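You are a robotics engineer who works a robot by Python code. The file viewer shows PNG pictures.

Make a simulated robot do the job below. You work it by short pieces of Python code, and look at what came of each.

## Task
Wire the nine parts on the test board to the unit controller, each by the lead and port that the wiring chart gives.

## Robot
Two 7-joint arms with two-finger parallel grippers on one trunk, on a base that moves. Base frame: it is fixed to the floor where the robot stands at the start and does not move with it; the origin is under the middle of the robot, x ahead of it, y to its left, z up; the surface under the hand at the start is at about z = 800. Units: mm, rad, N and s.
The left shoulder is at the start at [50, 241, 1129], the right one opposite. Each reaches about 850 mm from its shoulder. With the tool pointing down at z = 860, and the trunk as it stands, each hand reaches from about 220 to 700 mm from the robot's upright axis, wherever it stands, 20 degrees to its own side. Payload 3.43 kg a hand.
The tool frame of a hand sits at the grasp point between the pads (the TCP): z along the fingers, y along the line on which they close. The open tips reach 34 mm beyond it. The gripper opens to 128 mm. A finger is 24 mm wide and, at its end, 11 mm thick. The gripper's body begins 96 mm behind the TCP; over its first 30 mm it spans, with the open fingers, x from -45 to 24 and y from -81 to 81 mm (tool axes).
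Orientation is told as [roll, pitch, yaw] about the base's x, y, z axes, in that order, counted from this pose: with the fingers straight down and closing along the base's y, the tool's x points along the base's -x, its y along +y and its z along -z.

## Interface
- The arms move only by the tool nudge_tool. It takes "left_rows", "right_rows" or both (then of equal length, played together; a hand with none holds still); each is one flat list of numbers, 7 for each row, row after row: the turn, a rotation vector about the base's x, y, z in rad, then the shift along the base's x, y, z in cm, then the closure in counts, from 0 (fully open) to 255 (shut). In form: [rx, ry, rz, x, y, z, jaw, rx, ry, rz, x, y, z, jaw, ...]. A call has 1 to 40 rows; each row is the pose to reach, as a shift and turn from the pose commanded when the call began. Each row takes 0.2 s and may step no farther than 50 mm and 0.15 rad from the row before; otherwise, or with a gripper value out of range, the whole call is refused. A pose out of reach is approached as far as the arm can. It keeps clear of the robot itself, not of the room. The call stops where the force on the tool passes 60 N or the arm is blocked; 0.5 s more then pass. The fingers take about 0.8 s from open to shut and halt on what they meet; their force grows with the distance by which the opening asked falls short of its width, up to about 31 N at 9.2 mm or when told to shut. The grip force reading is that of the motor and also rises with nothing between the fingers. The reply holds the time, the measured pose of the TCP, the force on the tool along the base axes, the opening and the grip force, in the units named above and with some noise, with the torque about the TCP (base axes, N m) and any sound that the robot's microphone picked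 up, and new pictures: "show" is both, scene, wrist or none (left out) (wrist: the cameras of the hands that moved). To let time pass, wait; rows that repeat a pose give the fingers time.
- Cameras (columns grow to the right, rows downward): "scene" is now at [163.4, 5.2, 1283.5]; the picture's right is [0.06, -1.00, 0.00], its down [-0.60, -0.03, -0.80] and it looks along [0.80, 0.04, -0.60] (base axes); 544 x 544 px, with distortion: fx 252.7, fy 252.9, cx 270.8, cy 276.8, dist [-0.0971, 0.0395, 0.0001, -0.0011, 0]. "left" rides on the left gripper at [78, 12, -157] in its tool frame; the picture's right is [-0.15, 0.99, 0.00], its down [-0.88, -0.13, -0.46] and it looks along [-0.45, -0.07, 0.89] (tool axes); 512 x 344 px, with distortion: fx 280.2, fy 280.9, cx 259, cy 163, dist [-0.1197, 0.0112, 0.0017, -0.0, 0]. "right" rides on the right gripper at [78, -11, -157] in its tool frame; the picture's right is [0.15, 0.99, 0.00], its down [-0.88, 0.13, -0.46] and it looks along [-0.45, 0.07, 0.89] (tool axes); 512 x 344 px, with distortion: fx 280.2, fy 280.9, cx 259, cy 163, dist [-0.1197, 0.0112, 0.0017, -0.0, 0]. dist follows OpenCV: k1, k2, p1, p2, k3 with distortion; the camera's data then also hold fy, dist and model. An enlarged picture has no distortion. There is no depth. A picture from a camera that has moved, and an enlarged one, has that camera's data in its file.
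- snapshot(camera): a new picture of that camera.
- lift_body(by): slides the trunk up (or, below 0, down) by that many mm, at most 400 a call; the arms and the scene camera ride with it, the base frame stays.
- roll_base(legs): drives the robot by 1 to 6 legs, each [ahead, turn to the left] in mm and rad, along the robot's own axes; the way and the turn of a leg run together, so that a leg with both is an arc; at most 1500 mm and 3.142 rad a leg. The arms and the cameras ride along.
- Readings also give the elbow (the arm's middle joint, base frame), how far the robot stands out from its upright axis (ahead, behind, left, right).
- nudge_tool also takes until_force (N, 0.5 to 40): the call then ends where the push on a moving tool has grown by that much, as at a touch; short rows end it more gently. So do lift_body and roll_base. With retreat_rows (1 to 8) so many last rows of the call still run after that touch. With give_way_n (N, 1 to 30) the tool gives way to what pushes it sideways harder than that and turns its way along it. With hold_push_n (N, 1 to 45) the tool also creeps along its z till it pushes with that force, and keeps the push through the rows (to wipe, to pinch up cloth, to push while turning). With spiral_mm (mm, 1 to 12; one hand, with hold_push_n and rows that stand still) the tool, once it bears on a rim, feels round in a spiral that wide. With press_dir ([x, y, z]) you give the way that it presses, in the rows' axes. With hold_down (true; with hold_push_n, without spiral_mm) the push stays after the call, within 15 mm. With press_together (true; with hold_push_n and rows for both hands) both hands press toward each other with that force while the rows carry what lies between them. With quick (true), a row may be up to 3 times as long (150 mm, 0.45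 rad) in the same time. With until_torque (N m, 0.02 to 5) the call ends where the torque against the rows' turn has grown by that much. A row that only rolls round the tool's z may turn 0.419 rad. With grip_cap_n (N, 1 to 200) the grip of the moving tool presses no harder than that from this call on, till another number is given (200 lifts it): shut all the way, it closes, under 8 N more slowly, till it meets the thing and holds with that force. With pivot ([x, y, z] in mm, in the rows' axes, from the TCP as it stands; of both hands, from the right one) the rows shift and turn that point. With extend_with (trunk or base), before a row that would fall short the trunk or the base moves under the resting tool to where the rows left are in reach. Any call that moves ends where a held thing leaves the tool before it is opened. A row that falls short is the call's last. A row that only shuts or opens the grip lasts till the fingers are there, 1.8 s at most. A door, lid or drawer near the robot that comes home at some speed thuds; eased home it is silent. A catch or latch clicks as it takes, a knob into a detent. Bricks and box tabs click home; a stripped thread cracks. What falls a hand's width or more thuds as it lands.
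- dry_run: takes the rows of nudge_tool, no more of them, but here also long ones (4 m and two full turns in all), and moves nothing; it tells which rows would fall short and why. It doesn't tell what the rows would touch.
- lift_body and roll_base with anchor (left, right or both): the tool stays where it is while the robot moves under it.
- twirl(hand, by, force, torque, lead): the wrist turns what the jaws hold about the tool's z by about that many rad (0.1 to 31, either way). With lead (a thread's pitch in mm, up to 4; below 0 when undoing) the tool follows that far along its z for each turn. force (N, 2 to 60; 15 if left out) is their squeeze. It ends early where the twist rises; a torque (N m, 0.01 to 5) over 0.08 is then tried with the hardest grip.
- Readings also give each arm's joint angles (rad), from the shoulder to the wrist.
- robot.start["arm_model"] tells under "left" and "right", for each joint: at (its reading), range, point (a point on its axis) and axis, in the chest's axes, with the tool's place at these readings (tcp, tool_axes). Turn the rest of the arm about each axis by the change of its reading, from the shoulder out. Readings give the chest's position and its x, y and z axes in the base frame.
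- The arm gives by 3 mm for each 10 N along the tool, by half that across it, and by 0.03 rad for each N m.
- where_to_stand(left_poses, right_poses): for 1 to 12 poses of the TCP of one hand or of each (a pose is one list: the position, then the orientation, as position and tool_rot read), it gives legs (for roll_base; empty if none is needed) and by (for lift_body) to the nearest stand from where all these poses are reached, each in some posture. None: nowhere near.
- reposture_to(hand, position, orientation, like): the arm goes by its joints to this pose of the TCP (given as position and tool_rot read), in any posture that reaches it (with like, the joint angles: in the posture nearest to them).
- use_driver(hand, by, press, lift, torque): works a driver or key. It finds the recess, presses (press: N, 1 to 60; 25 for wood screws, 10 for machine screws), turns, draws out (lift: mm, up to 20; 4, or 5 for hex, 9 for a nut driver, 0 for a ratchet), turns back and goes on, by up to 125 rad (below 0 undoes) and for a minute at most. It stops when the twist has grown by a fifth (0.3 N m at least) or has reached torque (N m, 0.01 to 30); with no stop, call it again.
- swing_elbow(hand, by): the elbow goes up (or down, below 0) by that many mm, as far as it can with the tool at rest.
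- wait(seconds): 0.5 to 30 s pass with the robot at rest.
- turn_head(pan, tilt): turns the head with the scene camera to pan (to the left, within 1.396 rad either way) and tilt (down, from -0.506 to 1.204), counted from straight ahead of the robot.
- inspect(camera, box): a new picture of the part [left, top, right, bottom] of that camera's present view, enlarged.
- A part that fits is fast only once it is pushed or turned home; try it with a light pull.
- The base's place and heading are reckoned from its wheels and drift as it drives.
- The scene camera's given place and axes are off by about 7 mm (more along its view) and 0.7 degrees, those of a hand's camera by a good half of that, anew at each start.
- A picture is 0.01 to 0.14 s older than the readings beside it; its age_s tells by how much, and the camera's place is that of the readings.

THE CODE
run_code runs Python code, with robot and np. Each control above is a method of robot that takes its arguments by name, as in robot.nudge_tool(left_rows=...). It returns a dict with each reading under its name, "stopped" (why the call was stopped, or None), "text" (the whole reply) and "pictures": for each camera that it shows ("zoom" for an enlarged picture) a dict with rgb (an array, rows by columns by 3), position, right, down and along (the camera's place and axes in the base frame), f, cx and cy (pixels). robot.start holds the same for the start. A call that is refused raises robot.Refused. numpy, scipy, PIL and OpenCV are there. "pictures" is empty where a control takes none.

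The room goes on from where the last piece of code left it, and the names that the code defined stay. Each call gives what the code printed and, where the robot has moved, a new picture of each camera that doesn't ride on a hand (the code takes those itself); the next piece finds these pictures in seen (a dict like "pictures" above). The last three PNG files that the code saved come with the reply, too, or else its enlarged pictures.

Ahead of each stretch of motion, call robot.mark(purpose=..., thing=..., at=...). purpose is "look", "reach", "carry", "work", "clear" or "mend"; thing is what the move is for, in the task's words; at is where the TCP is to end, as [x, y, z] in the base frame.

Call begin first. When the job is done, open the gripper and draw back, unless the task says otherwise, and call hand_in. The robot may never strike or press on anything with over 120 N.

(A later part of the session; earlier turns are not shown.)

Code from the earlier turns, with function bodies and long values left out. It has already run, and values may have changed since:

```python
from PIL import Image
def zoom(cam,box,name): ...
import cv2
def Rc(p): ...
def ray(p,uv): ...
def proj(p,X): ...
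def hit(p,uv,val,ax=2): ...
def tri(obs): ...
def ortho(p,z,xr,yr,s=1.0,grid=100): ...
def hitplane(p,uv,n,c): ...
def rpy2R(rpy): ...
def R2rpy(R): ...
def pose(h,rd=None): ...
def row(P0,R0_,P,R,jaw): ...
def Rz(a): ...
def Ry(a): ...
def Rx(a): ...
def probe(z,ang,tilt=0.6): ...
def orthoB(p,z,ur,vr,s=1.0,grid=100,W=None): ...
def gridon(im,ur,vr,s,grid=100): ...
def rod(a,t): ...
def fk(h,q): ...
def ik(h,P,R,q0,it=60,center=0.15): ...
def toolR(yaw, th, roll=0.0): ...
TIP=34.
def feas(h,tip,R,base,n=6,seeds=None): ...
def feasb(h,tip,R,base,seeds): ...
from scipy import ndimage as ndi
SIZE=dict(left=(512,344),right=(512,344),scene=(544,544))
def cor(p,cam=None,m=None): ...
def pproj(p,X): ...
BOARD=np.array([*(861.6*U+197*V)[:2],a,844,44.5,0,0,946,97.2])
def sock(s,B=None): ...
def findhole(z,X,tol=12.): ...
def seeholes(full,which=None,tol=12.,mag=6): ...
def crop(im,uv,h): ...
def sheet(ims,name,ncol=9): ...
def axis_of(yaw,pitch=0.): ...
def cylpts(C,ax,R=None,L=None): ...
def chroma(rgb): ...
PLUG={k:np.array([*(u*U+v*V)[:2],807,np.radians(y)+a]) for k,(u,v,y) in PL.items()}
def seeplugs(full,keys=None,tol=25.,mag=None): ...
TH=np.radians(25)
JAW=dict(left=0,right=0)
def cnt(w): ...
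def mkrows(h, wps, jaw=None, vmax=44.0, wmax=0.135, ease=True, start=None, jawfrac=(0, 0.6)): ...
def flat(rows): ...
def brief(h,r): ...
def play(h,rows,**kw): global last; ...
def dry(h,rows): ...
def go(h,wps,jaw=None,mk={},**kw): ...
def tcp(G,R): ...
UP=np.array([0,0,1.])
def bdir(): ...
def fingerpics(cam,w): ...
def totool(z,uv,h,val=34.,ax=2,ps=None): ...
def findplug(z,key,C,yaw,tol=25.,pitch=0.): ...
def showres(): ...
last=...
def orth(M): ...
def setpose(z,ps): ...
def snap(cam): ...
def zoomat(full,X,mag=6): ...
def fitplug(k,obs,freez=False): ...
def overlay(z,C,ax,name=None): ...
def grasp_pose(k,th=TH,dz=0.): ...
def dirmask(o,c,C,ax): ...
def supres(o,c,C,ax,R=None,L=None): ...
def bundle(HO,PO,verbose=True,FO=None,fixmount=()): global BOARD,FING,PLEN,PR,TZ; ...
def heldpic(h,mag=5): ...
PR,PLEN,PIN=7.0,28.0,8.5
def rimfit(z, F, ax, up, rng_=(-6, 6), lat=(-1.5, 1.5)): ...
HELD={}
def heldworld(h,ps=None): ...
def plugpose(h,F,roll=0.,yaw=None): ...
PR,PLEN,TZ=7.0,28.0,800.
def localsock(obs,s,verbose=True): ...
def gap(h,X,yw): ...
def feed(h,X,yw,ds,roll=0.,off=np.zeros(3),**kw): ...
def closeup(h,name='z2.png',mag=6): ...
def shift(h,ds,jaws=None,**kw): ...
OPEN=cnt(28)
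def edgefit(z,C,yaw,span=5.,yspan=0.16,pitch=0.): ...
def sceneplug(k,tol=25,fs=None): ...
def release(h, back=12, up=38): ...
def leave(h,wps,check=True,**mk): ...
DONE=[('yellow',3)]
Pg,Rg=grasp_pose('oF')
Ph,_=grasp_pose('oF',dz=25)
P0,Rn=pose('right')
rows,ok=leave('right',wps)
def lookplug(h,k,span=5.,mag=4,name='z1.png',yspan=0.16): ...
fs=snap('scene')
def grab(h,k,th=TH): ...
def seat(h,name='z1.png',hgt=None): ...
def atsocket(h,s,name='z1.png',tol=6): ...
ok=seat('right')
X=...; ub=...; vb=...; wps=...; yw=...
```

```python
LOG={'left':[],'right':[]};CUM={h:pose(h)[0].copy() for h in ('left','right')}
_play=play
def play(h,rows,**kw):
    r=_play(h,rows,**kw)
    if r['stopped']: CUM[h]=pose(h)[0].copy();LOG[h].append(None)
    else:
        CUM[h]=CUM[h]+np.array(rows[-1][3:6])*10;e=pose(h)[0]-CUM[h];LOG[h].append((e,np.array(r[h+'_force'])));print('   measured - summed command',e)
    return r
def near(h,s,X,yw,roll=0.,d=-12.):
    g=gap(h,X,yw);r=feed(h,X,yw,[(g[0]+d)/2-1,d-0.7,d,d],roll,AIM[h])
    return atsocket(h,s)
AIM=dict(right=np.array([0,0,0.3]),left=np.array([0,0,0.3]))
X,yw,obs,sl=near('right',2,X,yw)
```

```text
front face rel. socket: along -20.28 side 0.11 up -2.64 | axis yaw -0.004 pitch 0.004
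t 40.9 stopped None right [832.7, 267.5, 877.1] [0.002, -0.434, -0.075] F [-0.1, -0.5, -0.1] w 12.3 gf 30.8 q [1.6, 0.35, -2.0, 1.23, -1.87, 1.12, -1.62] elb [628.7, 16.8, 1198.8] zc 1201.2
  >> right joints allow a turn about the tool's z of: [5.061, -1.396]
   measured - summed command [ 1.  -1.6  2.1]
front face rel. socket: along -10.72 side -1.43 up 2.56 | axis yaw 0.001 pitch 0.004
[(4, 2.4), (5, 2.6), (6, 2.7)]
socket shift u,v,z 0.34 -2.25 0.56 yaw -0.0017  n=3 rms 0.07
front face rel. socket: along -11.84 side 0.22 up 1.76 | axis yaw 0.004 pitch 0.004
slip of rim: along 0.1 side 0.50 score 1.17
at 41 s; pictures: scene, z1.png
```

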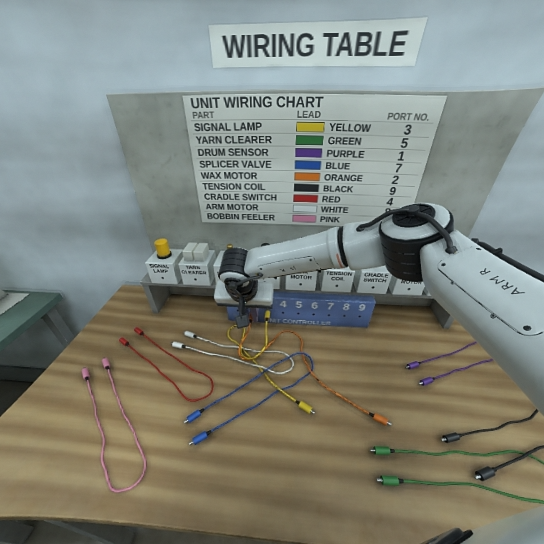

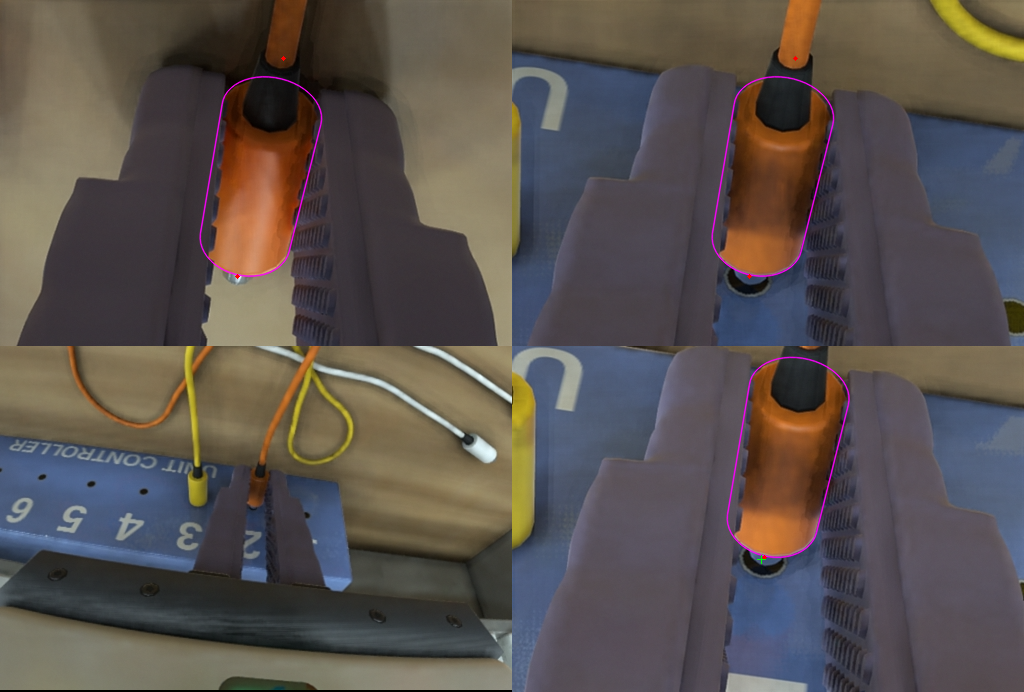

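```python
def press(h,s,X,yw,roll=0.,lead=''):
    robot.mark(purpose='work',thing='%s lead, press plug into %s and try it'%(lead,'port %d'%s if isinstance(s,int) else s),at=[float(x) for x in plugpose(h,X,roll,yw)[0]])
    g=gap(h,X,yw);d0=g[0]+1.0
    r=feed(h,X,yw,list(np.linspace(d0,5.5,int(round((5.5-d0)/1.5))+1)),roll,AIM[h],until_force=15)
    snapped='snap' in r['text'] or 'click' in r['text'];u=axis_of(yw);f=-np.array(r[h+'_force'])@u
    if not snapped or r['stopped']:
        fr=closeup(h);obs=seeholes(fr,tol=6);X2,yw2=localsock(obs,s);gap(h,X2,yw2);print('snap',snapped,'push',f);return False
    b=np.clip(f/1.8,3,9)+2.2
    r=shift(h,[-0.55*b*u,-b*u,-b*u,-b*u]);fm=np.array(r[h+'_mean force'])@u
    fr=closeup(h);obs=seeholes(fr,tol=6);X2,yw2=localsock(obs,s);g=gap(h,X2,yw2)
    print('pushed %.1f N, pull %.1f N (last %.1f), depth %.2f'%(f,fm,np.array(r[h+'_force'])@u,g[0]))
    return g[0]>-2.2 and fm>0.8
ok=press('right',2,X,yw,lead='orange');print(ok)
```

```text
front face rel. socket: along -11.84 side 0.22 up 1.76 | axis yaw 0.004 pitch 0.004
t 43.6 stopped None right [844.5, 267.7, 875.6] [-0.006, -0.415, -0.077] F [-9.5, -1.2, 1.1] w 12.3 gf 30.8 q [1.58, 0.33, -1.99, 1.14, -1.83, 1.12, -1.7] elb [627.3, 23.6, 1194.8] zc 1200.5
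  >> right joints allow a turn about the tool's z of: [4.887, -1.222]
  >> heard: snap
   measured - summed command [-4.6  0.   2. ]
front face rel. socket: along -0.65 side 0.96 up -0.33 | axis yaw -0.001 pitch -0.015
t 44.5 stopped None right [845.4, 268.5, 875.1] [-0.003, -0.434, -0.077] F [3.6, 1.5, -2.2] w 12.3 gf 30.8 q [1.58, 0.34, -2.0, 1.17, -1.85, 1.11, -1.67] elb [624.2, 21.4, 1196.6] zc 1199.9
  >> right joints allow a turn about the tool's z of: [5.061, -1.222]
   measured - summed command [3.7 0.2 1.5]
socket shift u,v,z 0.83 -0.19 0.24 yaw 0.0003  n=4 rms 0.21
front face rel. socket: along 0.26 side -0.12 up 0.08 | axis yaw -0.002 pitch 0.004
pushed 9.4 N, pull 2.5 N (last 3.5), depth 0.26
True
at 45 s; pictures: scene, z2.png
```

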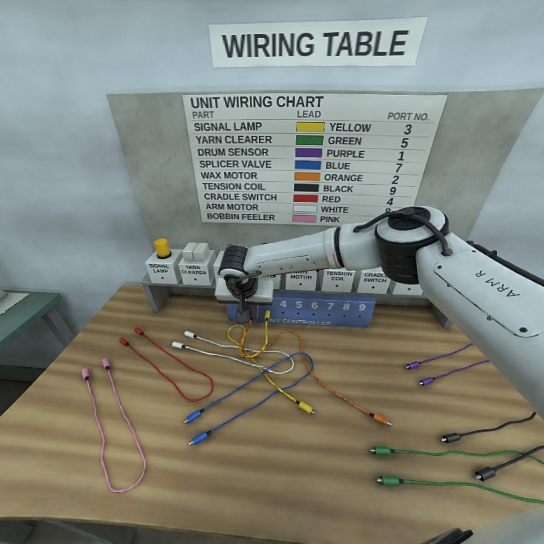

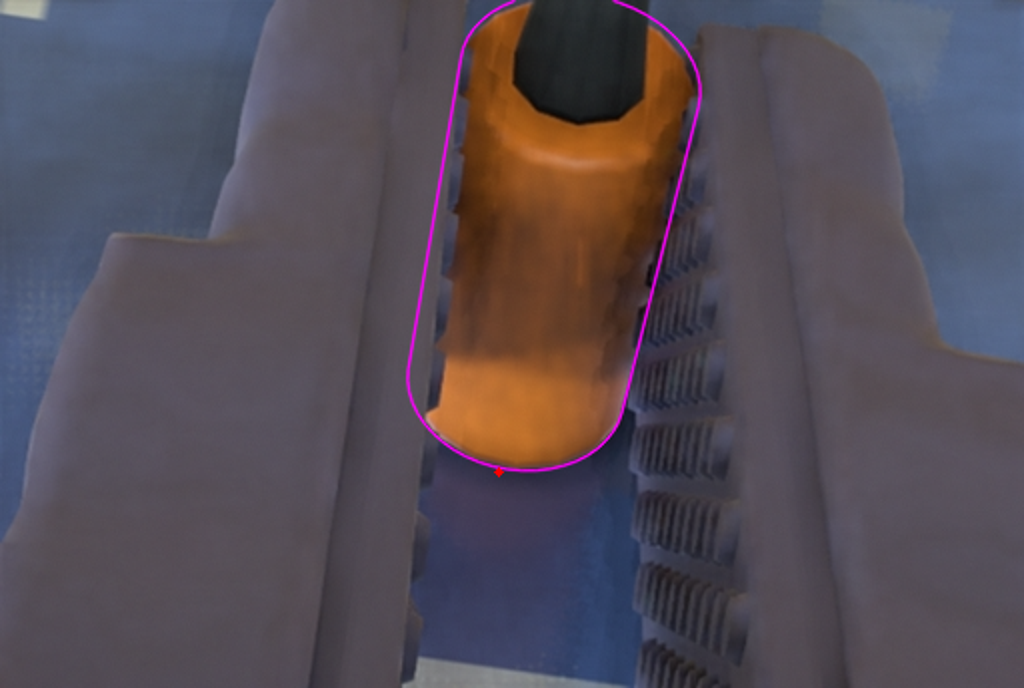

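```python
AIM=dict(right=np.zeros(3),left=np.zeros(3));DONE.append(('orange',2))
def letgo(h,wps=(),thing='',**mk):
    rows,ok=leave(h,list(wps),**mk)
    if not ok: return None
    end=wps[-1][0] if wps else release(h)[0]
    robot.mark(purpose='clear',thing=thing,at=[float(x) for x in end]);return play(h,rows)
def ikbase(h,P,R,q0,rd=None):
    rd=rd or last;C=np.array(rd['chest axes']).T;return ik(h,C.T@(P-np.array(rd['chest position'])),C.T@R,q0,80,0.3)
ub,vb=bdir();P0,Rn=pose('right')
Pc=P0-190*ub+90*UP+10*vb
r=letgo('right',[(Pc,toolR(BOARD[2]+0.35,TH))],'orange lead, plug in port 2')
fs=snap('scene');o=sceneplug('bU',fs=fs)
Ph,Rg=grasp_pose('bU',dz=105)
q,e,mg,pts=ikbase('right',Ph,Rg,[1.1,0.4,-1.4,1.5,1.5,-1.2,-0.9]);print(q.round(2).tolist(),e,mg.min())
qa=np.array(last['right_joint angles']);C=np.array(last['chest axes']).T
for f in np.linspace(0,1,9):
    p,R,pts,_=fk('right',qa+(q-qa)*f);p=np.array(last['chest position'])+C@(p+34*R[:,2]);print(np.array([p@ub,p@vb,p[2]]))
print('face u',sock(5)@ub)
Image.fromarray(zoomat(fs,sock(3)-120*ub,3)['rgb']).save('z2.png')
```

```text
9 every row is in reach
t 46.9 stopped None right [654.7, 291.6, 962.4] [0.002, -0.427, 0.273] F [1.0, 0.3, -0.9] w 28.7 gf 0.2 q [1.85, 0.44, -1.94, 1.96, -1.87, 1.28, -1.42] elb [619.1, -11.7, 1270.2] zc 1198.2
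  >> right joints allow a turn about the tool's z of: [4.887, -1.571]
   measured - summed command [ 1.7 -1.1 -1.2]
bU scene [588.2 376.9 807. ] 128.6 moved 0.3
[1.33, 0.44, -1.38, 1.56, 1.65, -1.33, -0.76] 2.09267923363797e-12 0.674656313084
[642.2 347.4 933. ]
[509.1 405.  926.5]
[425.6 480.  999.8]
[ 433.7  552.7 1098.4]
[ 521.2  598.7 1154.9]
[ 628.3  602.1 1131.1]
[ 684.6  563.8 1042.3]
[654.3 497.6 947.4]
[558.4 419.9 910.1]
face u 852.4682565966741
at 47 s; pictures: scene, z2.png
```

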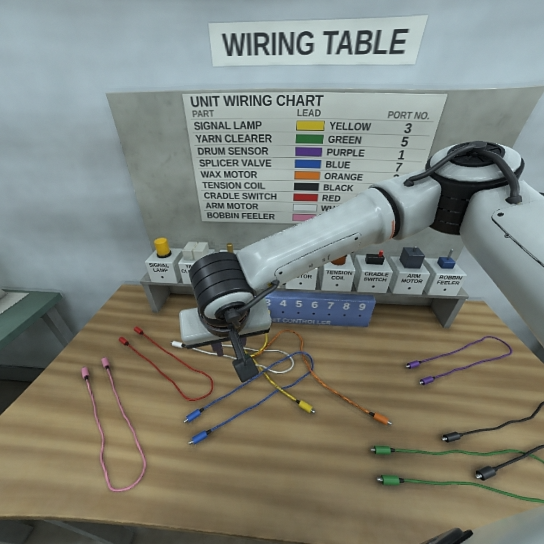

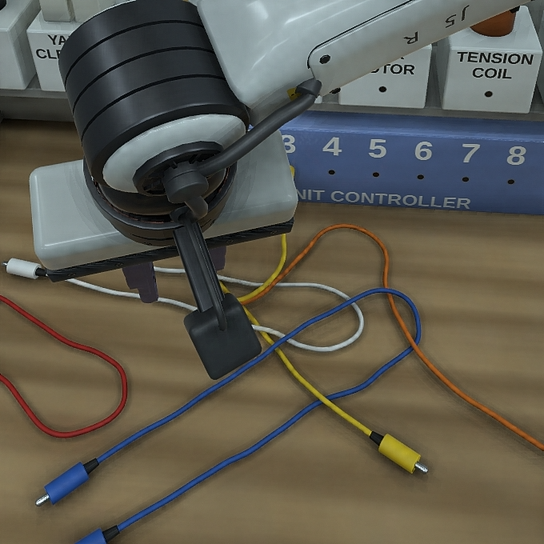

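```python
robot.mark(purpose='reach',thing='blue lead, first plug',at=[float(x) for x in grasp_pose('bU')[0]])
try:
    r=robot.reposture_to(hand='right',position=[float(x) for x in Ph],orientation=[float(x) for x in R2rpy(Rg)],like=[float(x) for x in q]);last=r;brief('right',r);CUM['right']=Ph.copy()
    if r['right_joint angles'][5]<0 and not r['stopped']:
        r=go('right',[grasp_pose('bU',dz=22)],mk=dict(vmax=36));_=lookplug('right','bU')
except robot.Refused as e: print('refused',e)
```

```text
t 51.8 stopped None right [598.1, 363.4, 941.9] [0.003, -0.434, 2.245] F [0.4, -0.6, -0.4] w 28.7 gf 0.0 q [1.31, 0.43, -1.35, 1.57, 1.63, -1.35, -0.76] elb [620.6, -9.5, 1130.3] zc 1199.2
t 53.0 stopped None right [598.1, 363.9, 856.0] [0.003, -0.434, 2.245] F [0.0, 0.3, 0.0] w 28.7 gf 0.0 q [1.17, 0.41, -1.4, 1.48, 1.52, -1.24, -0.85] elb [606.5, -5.3, 1090.9] zc 1199.2
  >> right joints allow a turn about the tool's z of: [3.84, -2.094]
   measured - summed command [ 0.7 -2.5 -0.9]
bU moved along -2.9 side 0.4 yaw 0.021 score 2.11 [589.6 374.4 807. ] 129.8
at 53 s; pictures: scene, z1.png
```

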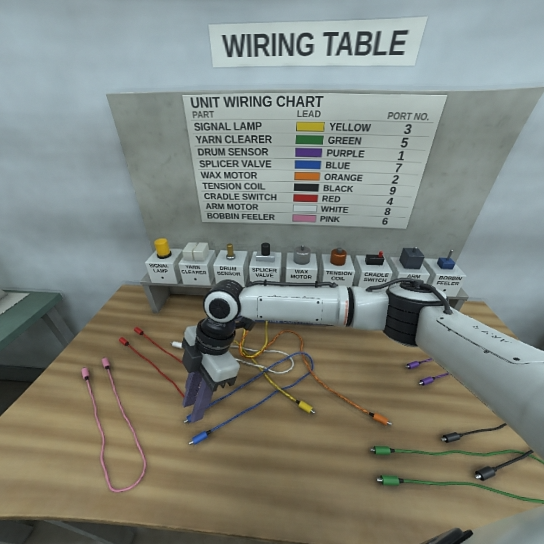

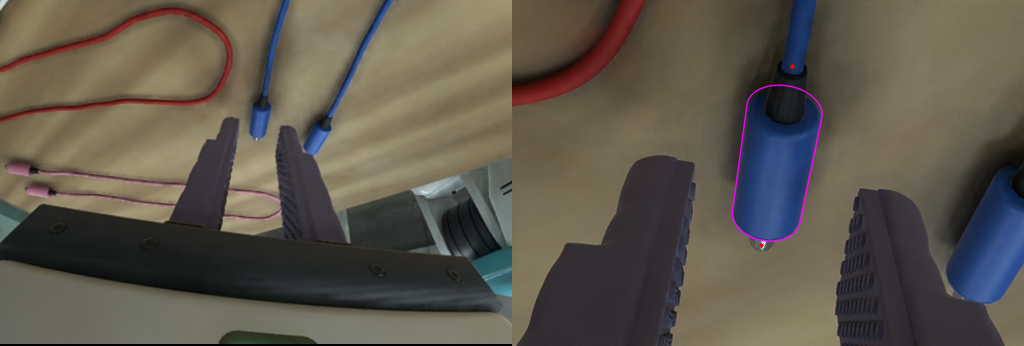

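```python
BACK=1.2
def sname(s): return 'port %d'%s if isinstance(s,int) else {'lamp':'signal lamp','yarn':'yarn clearer','drum':'drum sensor','splicer':'splicer valve','wax':'wax motor','tension':'tension coil','cradle':'cradle switch','arm':'arm motor','bobbin':'bobbin feeler'}[s]
def carry(h,s,wps,lead,roll=0.,stop=-14.,run=True,mark=True,**mk):
    ub,vb=bdir();X=sock(s);P0,Rn=pose(h)
    rows=mkrows(h,list(wps)+[plugpose(h,X-44*ub+3*UP,roll)],**mk)
    rows+=[row(P0,Rn,*plugpose(h,X+d*ub+z_*UP,roll),JAW[h]) for d,z_ in ((-31,1),(-22,0),(-17,0),(stop,0),(stop,0))]
    t=dry(h,rows);print(len(rows),t)
    if 'would fall short' in t or not run: return None
    if mark: robot.mark(purpose='carry',thing='%s lead, plug to %s'%(lead,sname(s)),at=[float(x) for x in plugpose(h,X,roll)[0]])
    r=play(h,rows)
    return atsocket(h,s)
def B(u,v,z):
    # board-aligned place: u measured from the panel (negative toward the robot), v from port 5, z over the table
    ub,vb=bdir();return np.array([BOARD[0],BOARD[1],TZ])+u*ub+v*vb+z*UP
def toB(X):
    ub,vb=bdir();d=np.array(X[:3])-[BOARD[0],BOARD[1],TZ];return np.array([d@ub,d@vb,d[2]])
r=grab('right','bU');ok=seat('right')
if ok:
    F0,ax0=heldworld('right');y0=np.arctan2(ax0[1],ax0[0]);print(toB(F0));yb=BOARD[2]
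    wps=[plugpose('right',F0+40*UP-8*ax0,0,y0-0.1),plugpose('right',B(-200,80,90),0,yb+1.2),plugpose('right',B(-105,-70,72),0,yb+0.22)]
    res=carry('right',7,wps,'blue')
else: Image.fromarray(HELD['right']['im']).save('z1.png')
```

```text
t 55.0 stopped None right [599.5, 365.8, 836.8] [-0.005, -0.441, 2.265] F [-0.4, -0.5, 0.8] w 12.7 gf 31.0 q [1.13, 0.4, -1.41, 1.44, 1.52, -1.21, -0.9] elb [599.2, -6.6, 1077.4] zc 1199.2
  >> right joints allow a turn about the tool's z of: [3.84, -2.094]
   measured - summed command [ 0.6  0.8 -0. ]
front face 13.5 mm ahead of tip centre, lateral -0.50, score 0.74, axis 0.9 above tip centre (reading 0.9)
[-302.   230.4    7. ]
24 every row is in reach
t 59.9 stopped None right [816.7, 48.5, 875.6] [-0.004, -0.443, -0.071] F [-0.1, -0.6, -0.1] w 12.6 gf 31.6 q [1.07, 1.06, -1.27, 1.76, 0.89, -1.32, 1.24] elb [557.2, -197.8, 1122.5] zc 1197.9
  >> right joints allow a turn about the tool's z of: [3.142, -4.363]
   measured - summed command [ 0.6 -0.8  0.1]
[(4, 1.6), (5, 1.8), (8, 2.2), (9, 2.3)]
socket shift u,v,z -0.55 -2.10 0.23 yaw 0.0015  n=4 rms 0.09
front face rel. socket: along -13.22 side 0.48 up -0.08 | axis yaw 0.002 pitch 0.002
slip of rim: along 0.2 side 0.25 score 0.62
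at 60 s; pictures: scene, z1.png
```

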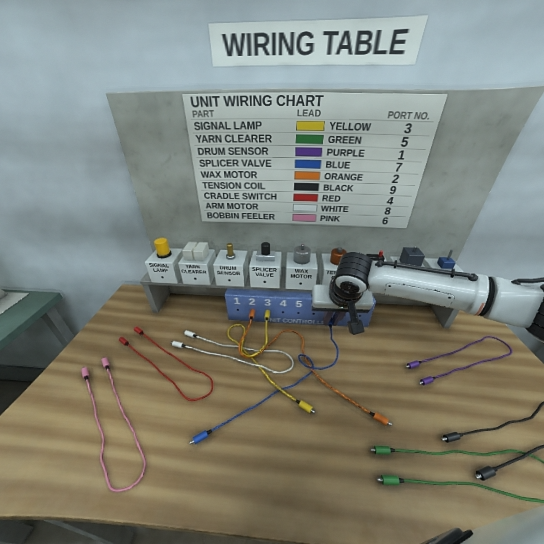

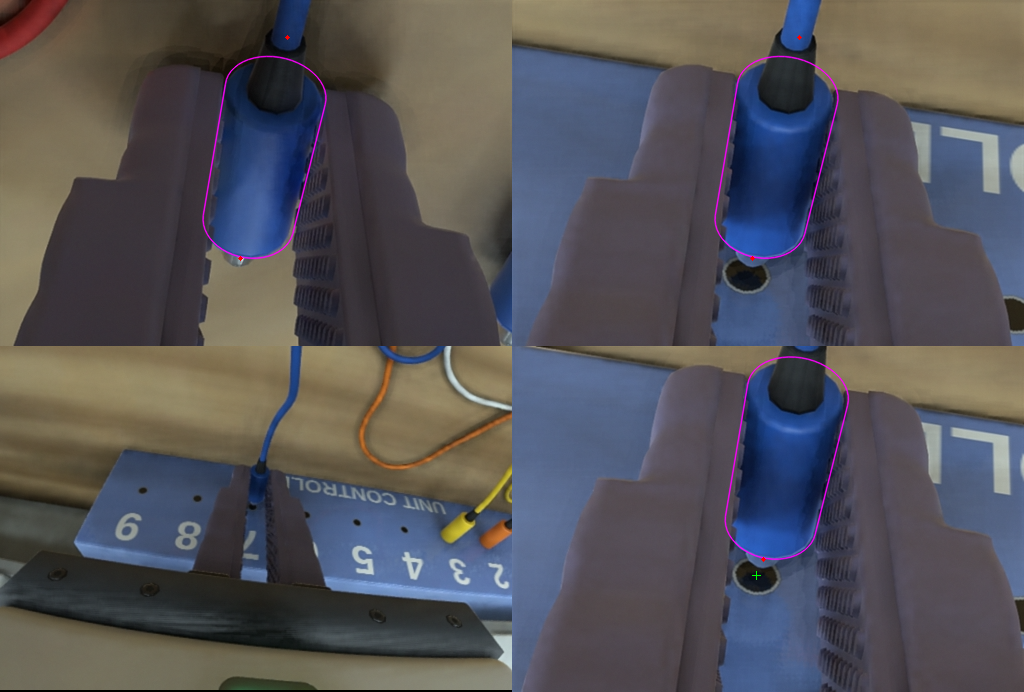

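```python
def reach(h,k,wps,thing,th=TH,dz=22,run=True,span=6,**mk):
    Ph,Rg=grasp_pose(k,th,dz);P0,Rn=pose(h)
    rows=mkrows(h,list(wps)+[(Ph+16*UP,Rg)],OPEN,**mk)+[row(P0,Rn,Ph+z_*UP,Rg,OPEN) for z_ in (6,1,0)]
    t=dry(h,rows);print(len(rows),t)
    if 'would fall short' in t or not run: return None
    robot.mark(purpose='reach',thing=thing,at=[float(x) for x in grasp_pose(k,th)[0]])
    r=play(h,rows);return lookplug(h,k,span)
def tipat(G,yaw,th=TH,roll=0.):
    R=toolR(BOARD[2]+yaw,th,roll);return tcp(G,R),R
X,yw,obs,sl=res
ok=press('right',7,X,yw,lead='blue')
if ok:
    DONE.append(('blue',7))
    r=letgo('right',[tipat(B(-65,-105,100),0.15)],'blue lead, plug in port 7')
    fs=snap('scene');sceneplug('pF',fs=fs);print(toB(PLUG['pF']))
    _=reach('right','pF',[tipat(B(-125,-230,88),1.2)],'purple lead, first plug')
    fs=snap('scene');Image.fromarray(zoomat(fs,B(-130,20,0),3)['rgb']).save('z2.png')
```

```text
front face rel. socket: along -13.22 side 0.48 up -0.08 | axis yaw 0.002 pitch 0.002
t 62.8 stopped None right [828.8, 47.2, 876.7] [0.004, -0.426, -0.082] F [-10.3, 0.4, 3.7] w 12.6 gf 30.8 q [1.08, 1.04, -1.26, 1.69, 0.92, -1.31, 1.19] elb [563.6, -191.3, 1121.9] zc 1198.5
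  >> right joints allow a turn about the tool's z of: [1.92, -4.363]
  >> heard: snap
   measured - summed command [-6.  -0.2  1. ]
front face rel. socket: along -1.56 side 0.09 up 0.55 | axis yaw -0.005 pitch -0.015
t 63.7 stopped None right [828.3, 47.2, 876.2] [0.008, -0.44, -0.082] F [2.9, 1.3, -0.9] w 12.6 gf 31.1 q [1.07, 1.04, -1.26, 1.72, 0.9, -1.3, 1.21] elb [563.6, -195.0, 1119.7] zc 1197.9
  >> right joints allow a turn about the tool's z of: [1.92, -4.363]
   measured - summed command [ 1.4 -0.8  0.5]
socket shift u,v,z -1.22 -1.86 0.09 yaw 0.0007  n=5 rms 0.32
front face rel. socket: along -0.98 side -0.04 up 0.58 | axis yaw -0.003 pitch -0.001
pushed 10.3 N, pull 2.8 N (last 2.8), depth -0.98
6 every row is in reach
t 65.4 stopped None right [775.3, 34.6, 929.6] [-0.004, -0.437, 0.081] F [0.3, -1.6, 0.1] w 27.6 gf 0.0 q [1.12, 1.24, -1.23, 1.99, 1.01, -1.35, 1.12] elb [536.0, -237.0, 1150.6] zc 1199.8
  >> right joints allow a turn about the tool's z of: [1.92, -4.189]
   measured - summed command [-1.4 -0.1 -0.7]
pF scene [ 712.9 -151.2  807. ] 107.6 moved 0.4
[-130.1 -296.7    7. ]
18 every row is in reach
t 69.4 stopped None right [719.9, -166.8, 857.7] [0.005, -0.434, 1.87] F [0.4, 0.4, -0.2] w 27.6 gf 0.1 q [1.0, 1.52, -1.38, 1.3, 2.1, -1.28, -1.85] elb [470.6, -289.8, 1182.5] zc 1197.9
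  >> right joints allow a turn about the tool's z of: [4.712, -1.047]
   measured - summed command [ 0.9 -0.9 -0.9]
pF moved along -1.4 side 0.8 yaw -0.009 score 1.83 [ 712.5 -152.8  807. ] 107.1
at 69 s; pictures: scene, z1.png, z2.png
```

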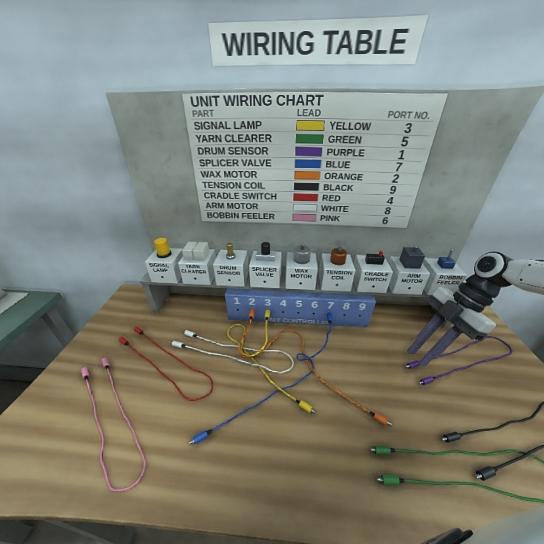

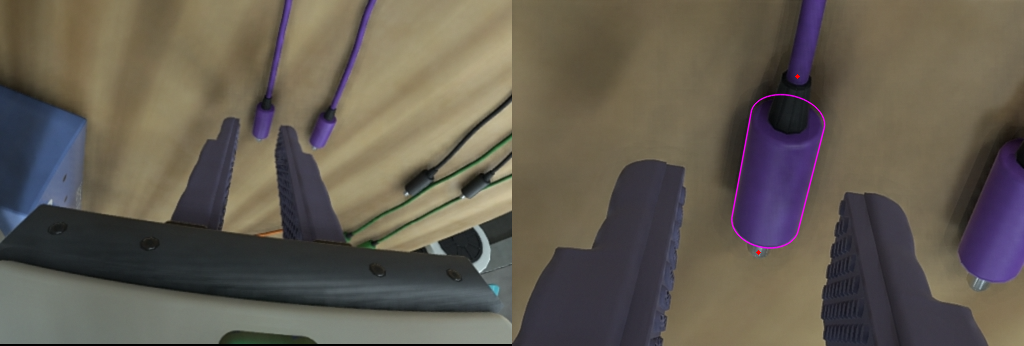

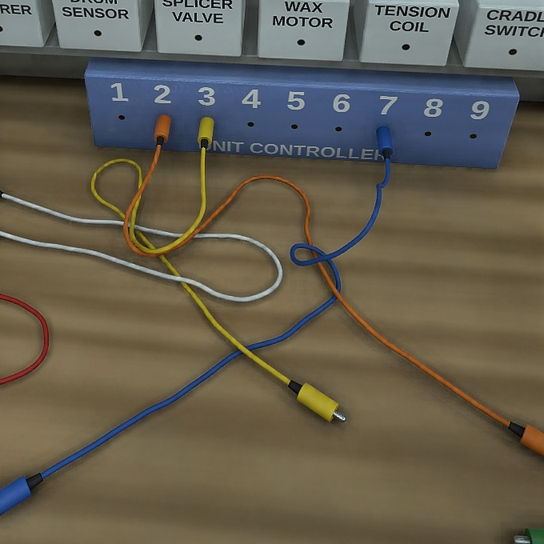

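```python
def pp(h,G,yaw,roll=0.): return plugpose(h,G,roll,BOARD[2]+yaw)
def lifted(h,dz=40,fw=0.,dy=0.):
    F0,ax0=heldworld(h);return plugpose(h,F0+dz*UP+fw*ax0,0,np.arctan2(ax0[1],ax0[0])+dy)
r=grab('right','pF');ok=seat('right')
if ok:
    wps=[lifted('right',38,12,-0.05),pp('right',B(-135,-120,88),1.3),pp('right',B(-125,70,92),0.65),pp('right',B(-85,168,72),0.12)]
    res=carry('right',1,wps,'purple')
else: Image.fromarray(HELD['right']['im']).save('z1.png')
```

```text
t 71.2 stopped None right [717.5, -166.2, 836.6] [-0.008, -0.433, 1.874] F [0.3, -0.1, 1.5] w 12.5 gf 30.6 q [0.95, 1.51, -1.4, 1.29, 2.12, -1.22, -1.88] elb [476.9, -287.3, 1176.5] zc 1197.9
  >> right joints allow a turn about the tool's z of: [4.887, -1.047]
   measured - summed command [ 1.3  0.6 -0.2]
front face 15.3 mm ahead of tip centre, lateral 0.00, score 0.55, axis 1.3 above tip centre (reading 1.3)
22 every row is in reach
t 75.7 stopped None right [834.0, 312.3, 876.3] [0.003, -0.435, -0.074] F [-1.6, -1.5, -0.8] w 12.5 gf 31.2 q [1.24, 0.24, -1.34, 1.06, 0.8, -1.42, 1.31] elb [607.1, 47.1, 1106.8] zc 1200.1
  >> right joints allow a turn about the tool's z of: [2.269, -4.363]
   measured - summed command [ 0.1 -0.7  0.8]
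[(1, 0.9), (4, 0.5), (5, 0.3)]
socket shift u,v,z 1.06 -0.69 -0.23 yaw -0.0035  n=3 rms 0.26
front face rel. socket: along -16.15 side -0.56 up 1.29 | axis yaw 0.007 pitch 0.002
slip of rim: along -3.5 side -0.50 score 1.22
at 76 s; pictures: scene, z1.png
```

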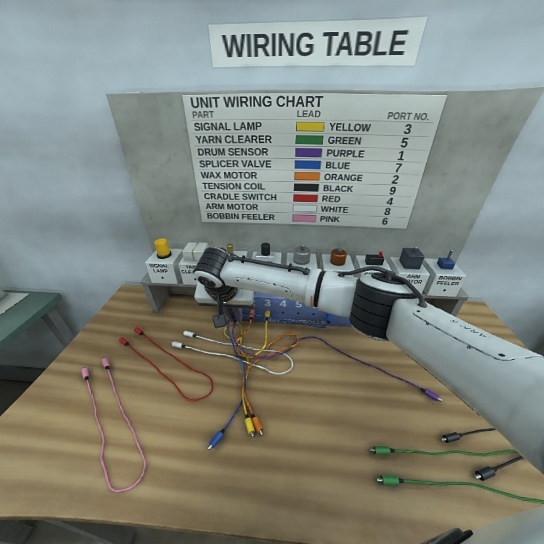

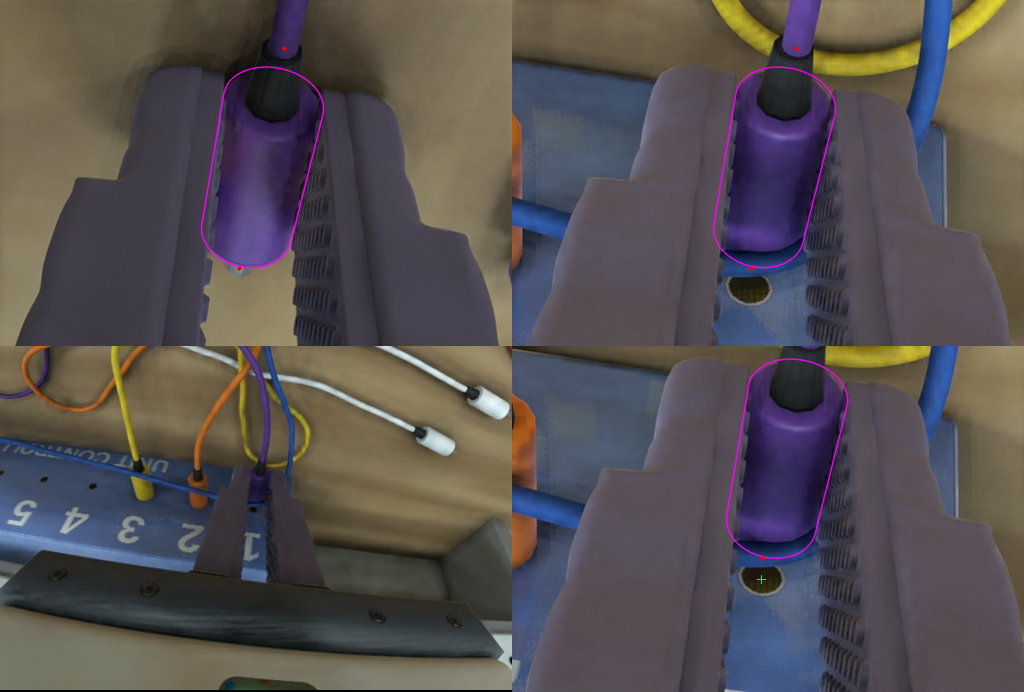

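```python
fr=snap('right');fs=snap('scene');fl=snap('left')
Image.fromarray(fr['rgb']).resize((1024,688),Image.BICUBIC).save('r.png')
sheet([zoomat(fs,B(-120,90,0),4)['rgb'],zoomat(fs,B(-280,130,0),4)['rgb']],'z1.png')
zl=zoomat(fl,sock(1)-20*ub,6);sheet([fl['rgb']]+([zl['rgb']] if zl else [])+[zoomat(fr,sock(6)-20*ub,3)['rgb'],zoomat(fr,sock(2)-90*ub-20*UP,2.5)['rgb']],'z2.png',2)
```

```text
Traceback (most recent call last):
  File "code49", line 5, in <module>
    zl=zoomat(fl,sock(1)-20*ub,6);sheet([fl['rgb']]+([zl['rgb']] if zl else [])+[zoomat(fr,sock(6)-20*ub,3)['rgb'],zoomat(fr,sock(2)-90*ub-20*UP,2.5)['rgb']],'z2.png',2)
                                                                                 ~~~~~~~~~~~~~~~~~~~~~~~~~~^^^^^^^
TypeError: 'NoneType' object is not subscriptable
at 76 s; pictures: r.png, z1.png
```

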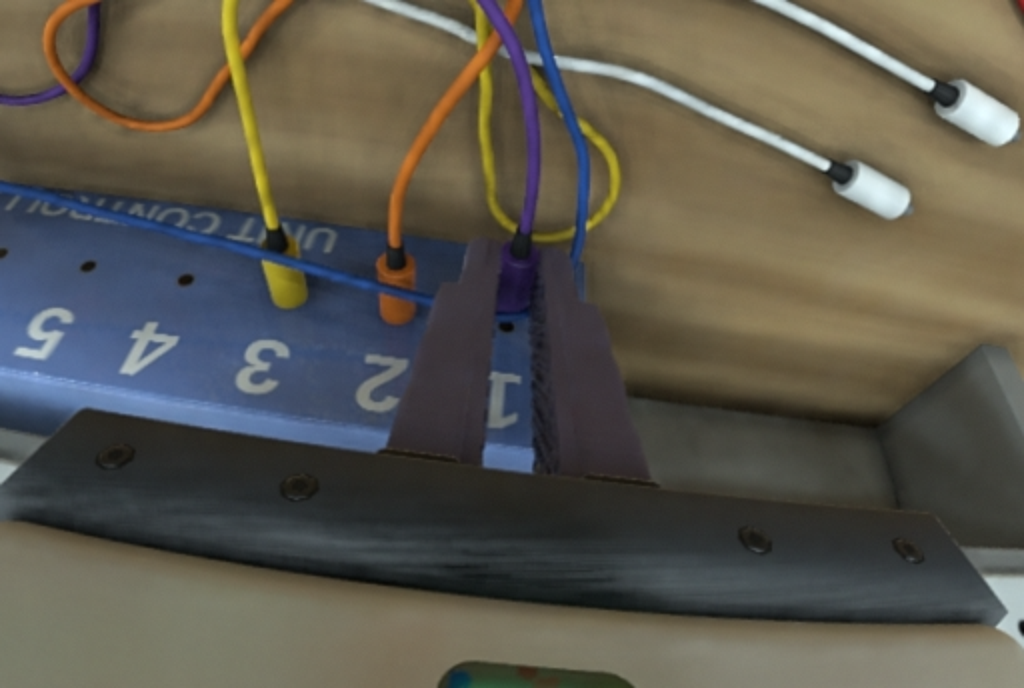

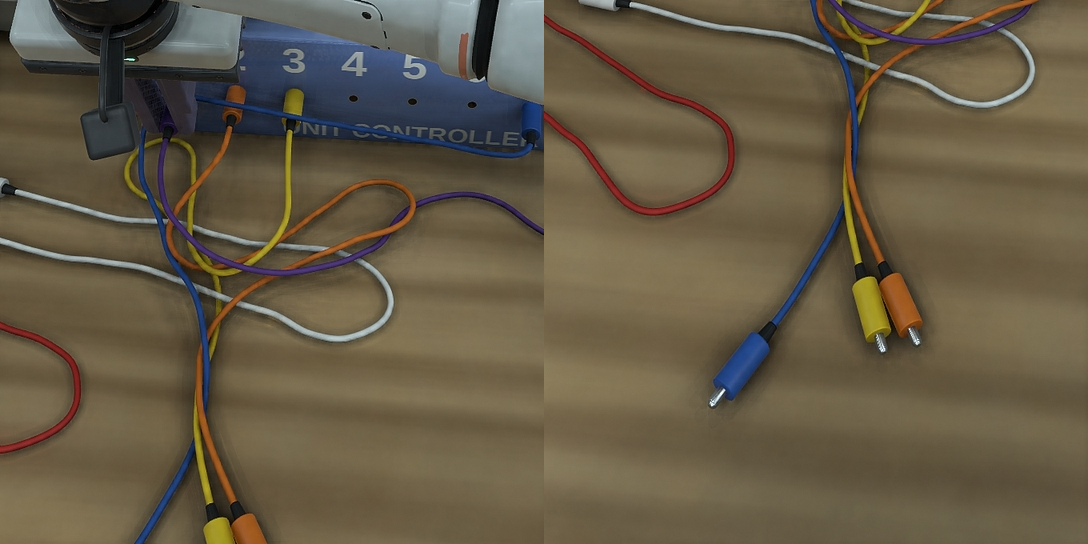

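```python
fl=snap('left');print(proj(cor(fl),[B(-30,176,46),B(-150,100,0),B(-300,150,0)]))
za=zoom('left',[0,100,150,260],'z1.png');za=dict(za);za['cam']='left';setpose(za,pose('left'))
Image.fromarray(za['rgb']).resize((1024,688),Image.BICUBIC).save('z1.png')
def topview(full,ur=(-480,20),vr=(-420,620),s=1.3,z=3):
    c=cor(full);us=np.arange(ur[1],ur[0],-1/s);vs=np.arange(vr[1],vr[0],-1/s);Y,X=np.meshgrid(vs,us);ub,vb=bdir()
    P=B(0,0,z)+X.reshape(-1,1)*ub+Y.reshape(-1,1)*vb
    out=np.zeros((P.shape[0],3),np.uint8);uv=proj(c,P);W,H=SIZE[full['cam']];n=4
    for i in range(n):
        for j in range(n):
            m=(uv[:,0]>=i*W/n)&(uv[:,0]<(i+1)*W/n)&(uv[:,1]>=j*H/n)&(uv[:,1]<(j+1)*H/n)
            if not m.any(): continue
            zz=dict(robot.inspect(camera=full['cam'],box=[max(0,i*W//n-14),max(0,j*H//n-14),min(W,(i+1)*W//n+14),min(H,(j+1)*H//n+14)])['pictures']['zoom'])
            q=dict(c);q['f'],q['cx'],q['cy']=zz['f'],zz['cx'],zz['cy'];w=pproj(q,P[m])
            out[m]=np.stack([ndi.map_coordinates(zz['rgb'][...,k],[w[:,1],w[:,0]],order=1,mode='nearest') for k in range(3)],1)
    return gridon(out.reshape(X.shape+(3,)),ur,vr,s)
Image.fromarray(topview(snap('scene'))).save('o.png')
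Image.fromarray(heldpic('right',6)['rgb']).resize((1024,688),Image.BICUBIC).save('z2.png')
```

```text
[[ 92.3 193.7]
 [ 77.2 142.3]
 [ 98.6  96.7]]
at 76 s; pictures: z1.png, o.png, z2.png
```

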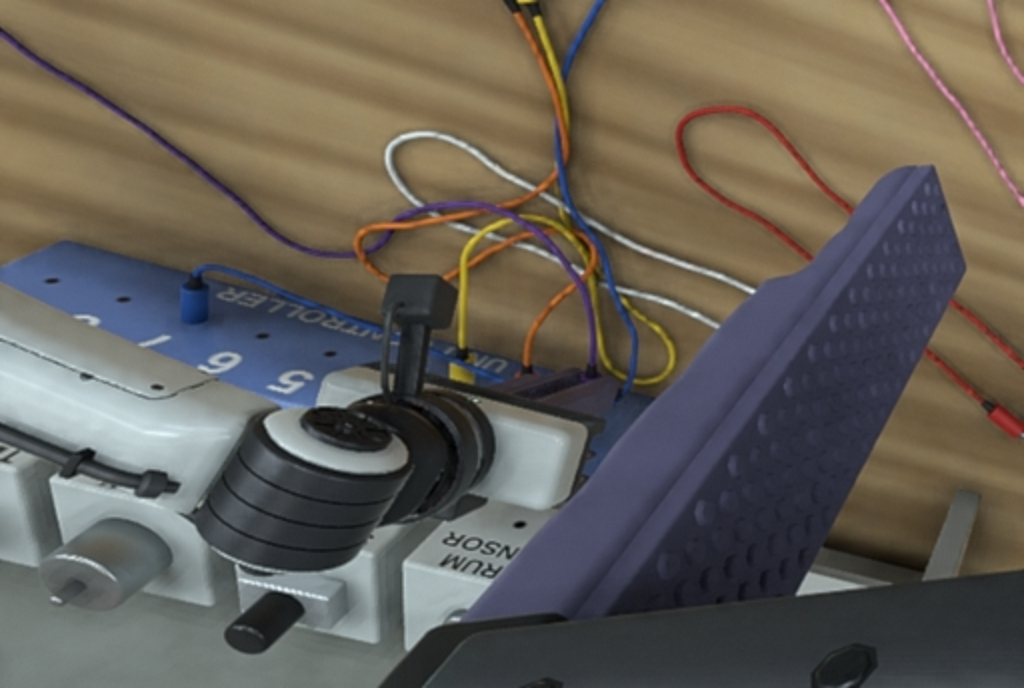

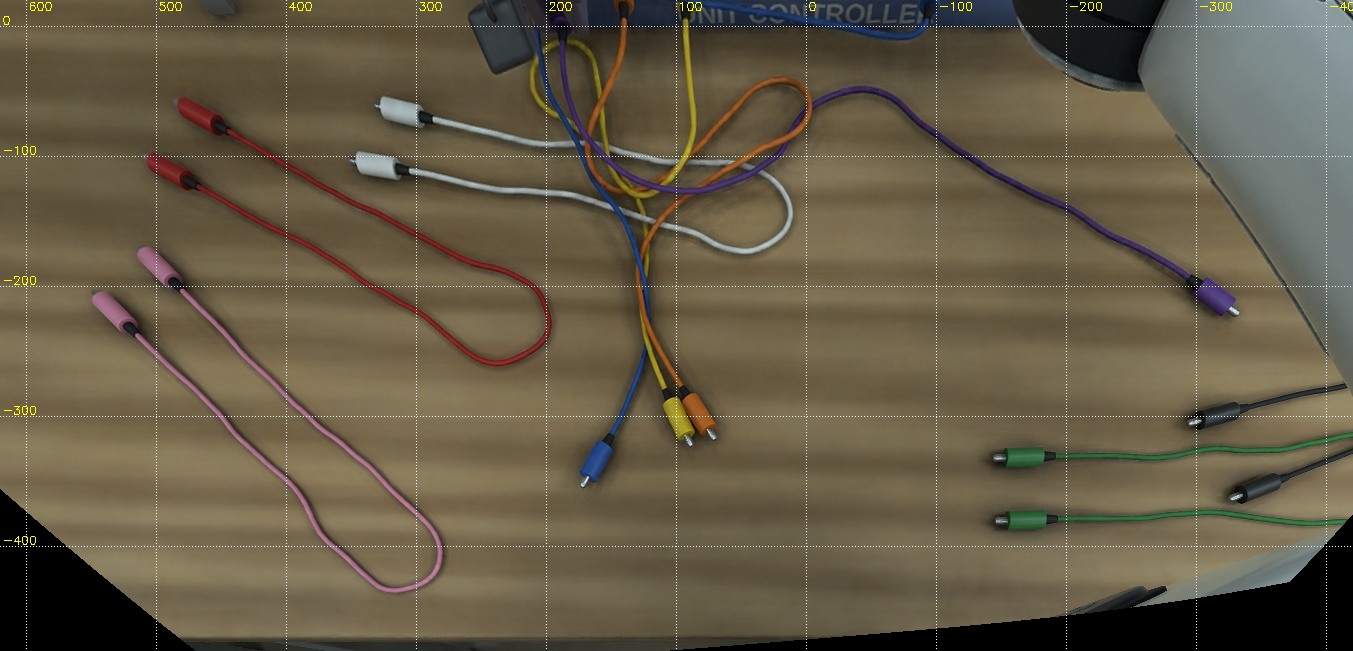

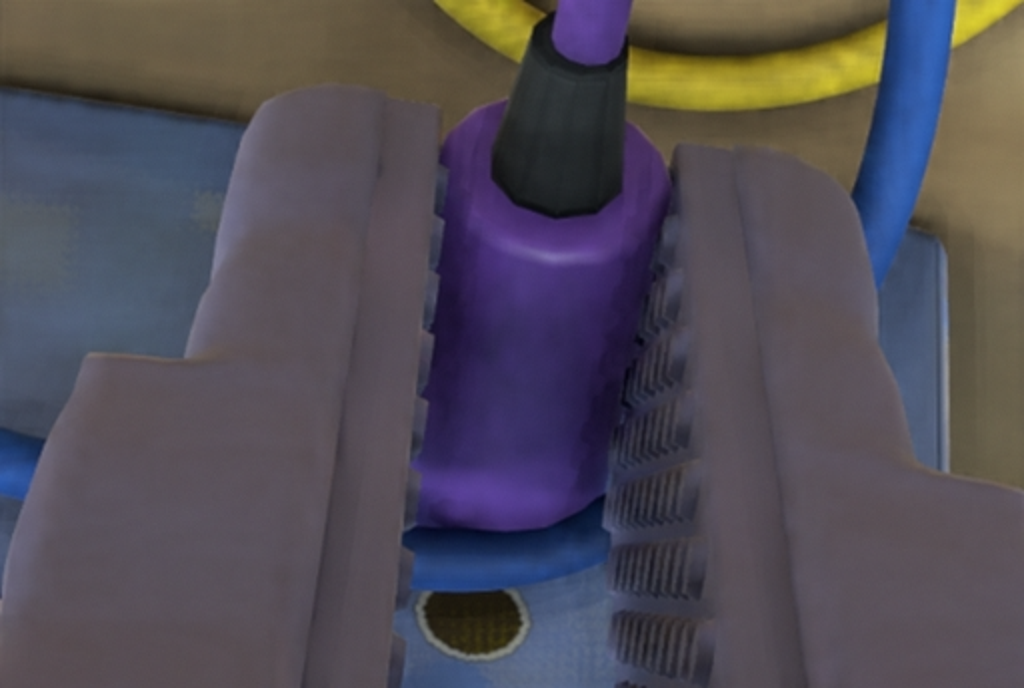

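```python
wps=[pp('right',B(-42,178,66),0.15),pp('right',B(-110,188,72),0.85),pp('right',B(-180,192,62),1.55)]
rows=mkrows('right',wps,vmax=25,wmax=0.12);print(len(rows),dry('right',rows))
robot.mark(purpose='mend',thing='blue lead caught on the purple plug: lead it away from the ports',at=[float(x) for x in wps[-1][0]])
r=play('right',rows)
def views(h,name='z1.png',c=None,mag=3):
    fr=snap(h);fs=snap('scene');F,ax=heldworld(h);ims=[fr['rgb'],overlay(heldpic(h),F-14*ax,ax)]
    sheet(ims,name,2);Image.fromarray(topview(fs)).save('o.png')
views('right')
za=zoom('left',[0,70,170,230],'z2.png');Image.fromarray(za['rgb']).resize((1024,688),Image.BICUBIC).save('z2.png')
```

```text
15 every row is in reach
t 79.2 stopped None right [696.4, 312.7, 891.2] [-0.001, -0.436, 1.472] F [0.1, -0.1, -0.3] w 12.5 gf 30.8 q [1.21, 0.65, -1.37, 1.64, 1.33, -1.14, -0.1] elb [609.5, -78.0, 1111.2] zc 1197.5
  >> right joints allow a turn about the tool's z of: [3.142, -2.793]
   measured - summed command [-1.1  1.6  0.4]
at 79 s; pictures: scene, z1.png, o.png, z2.png
```

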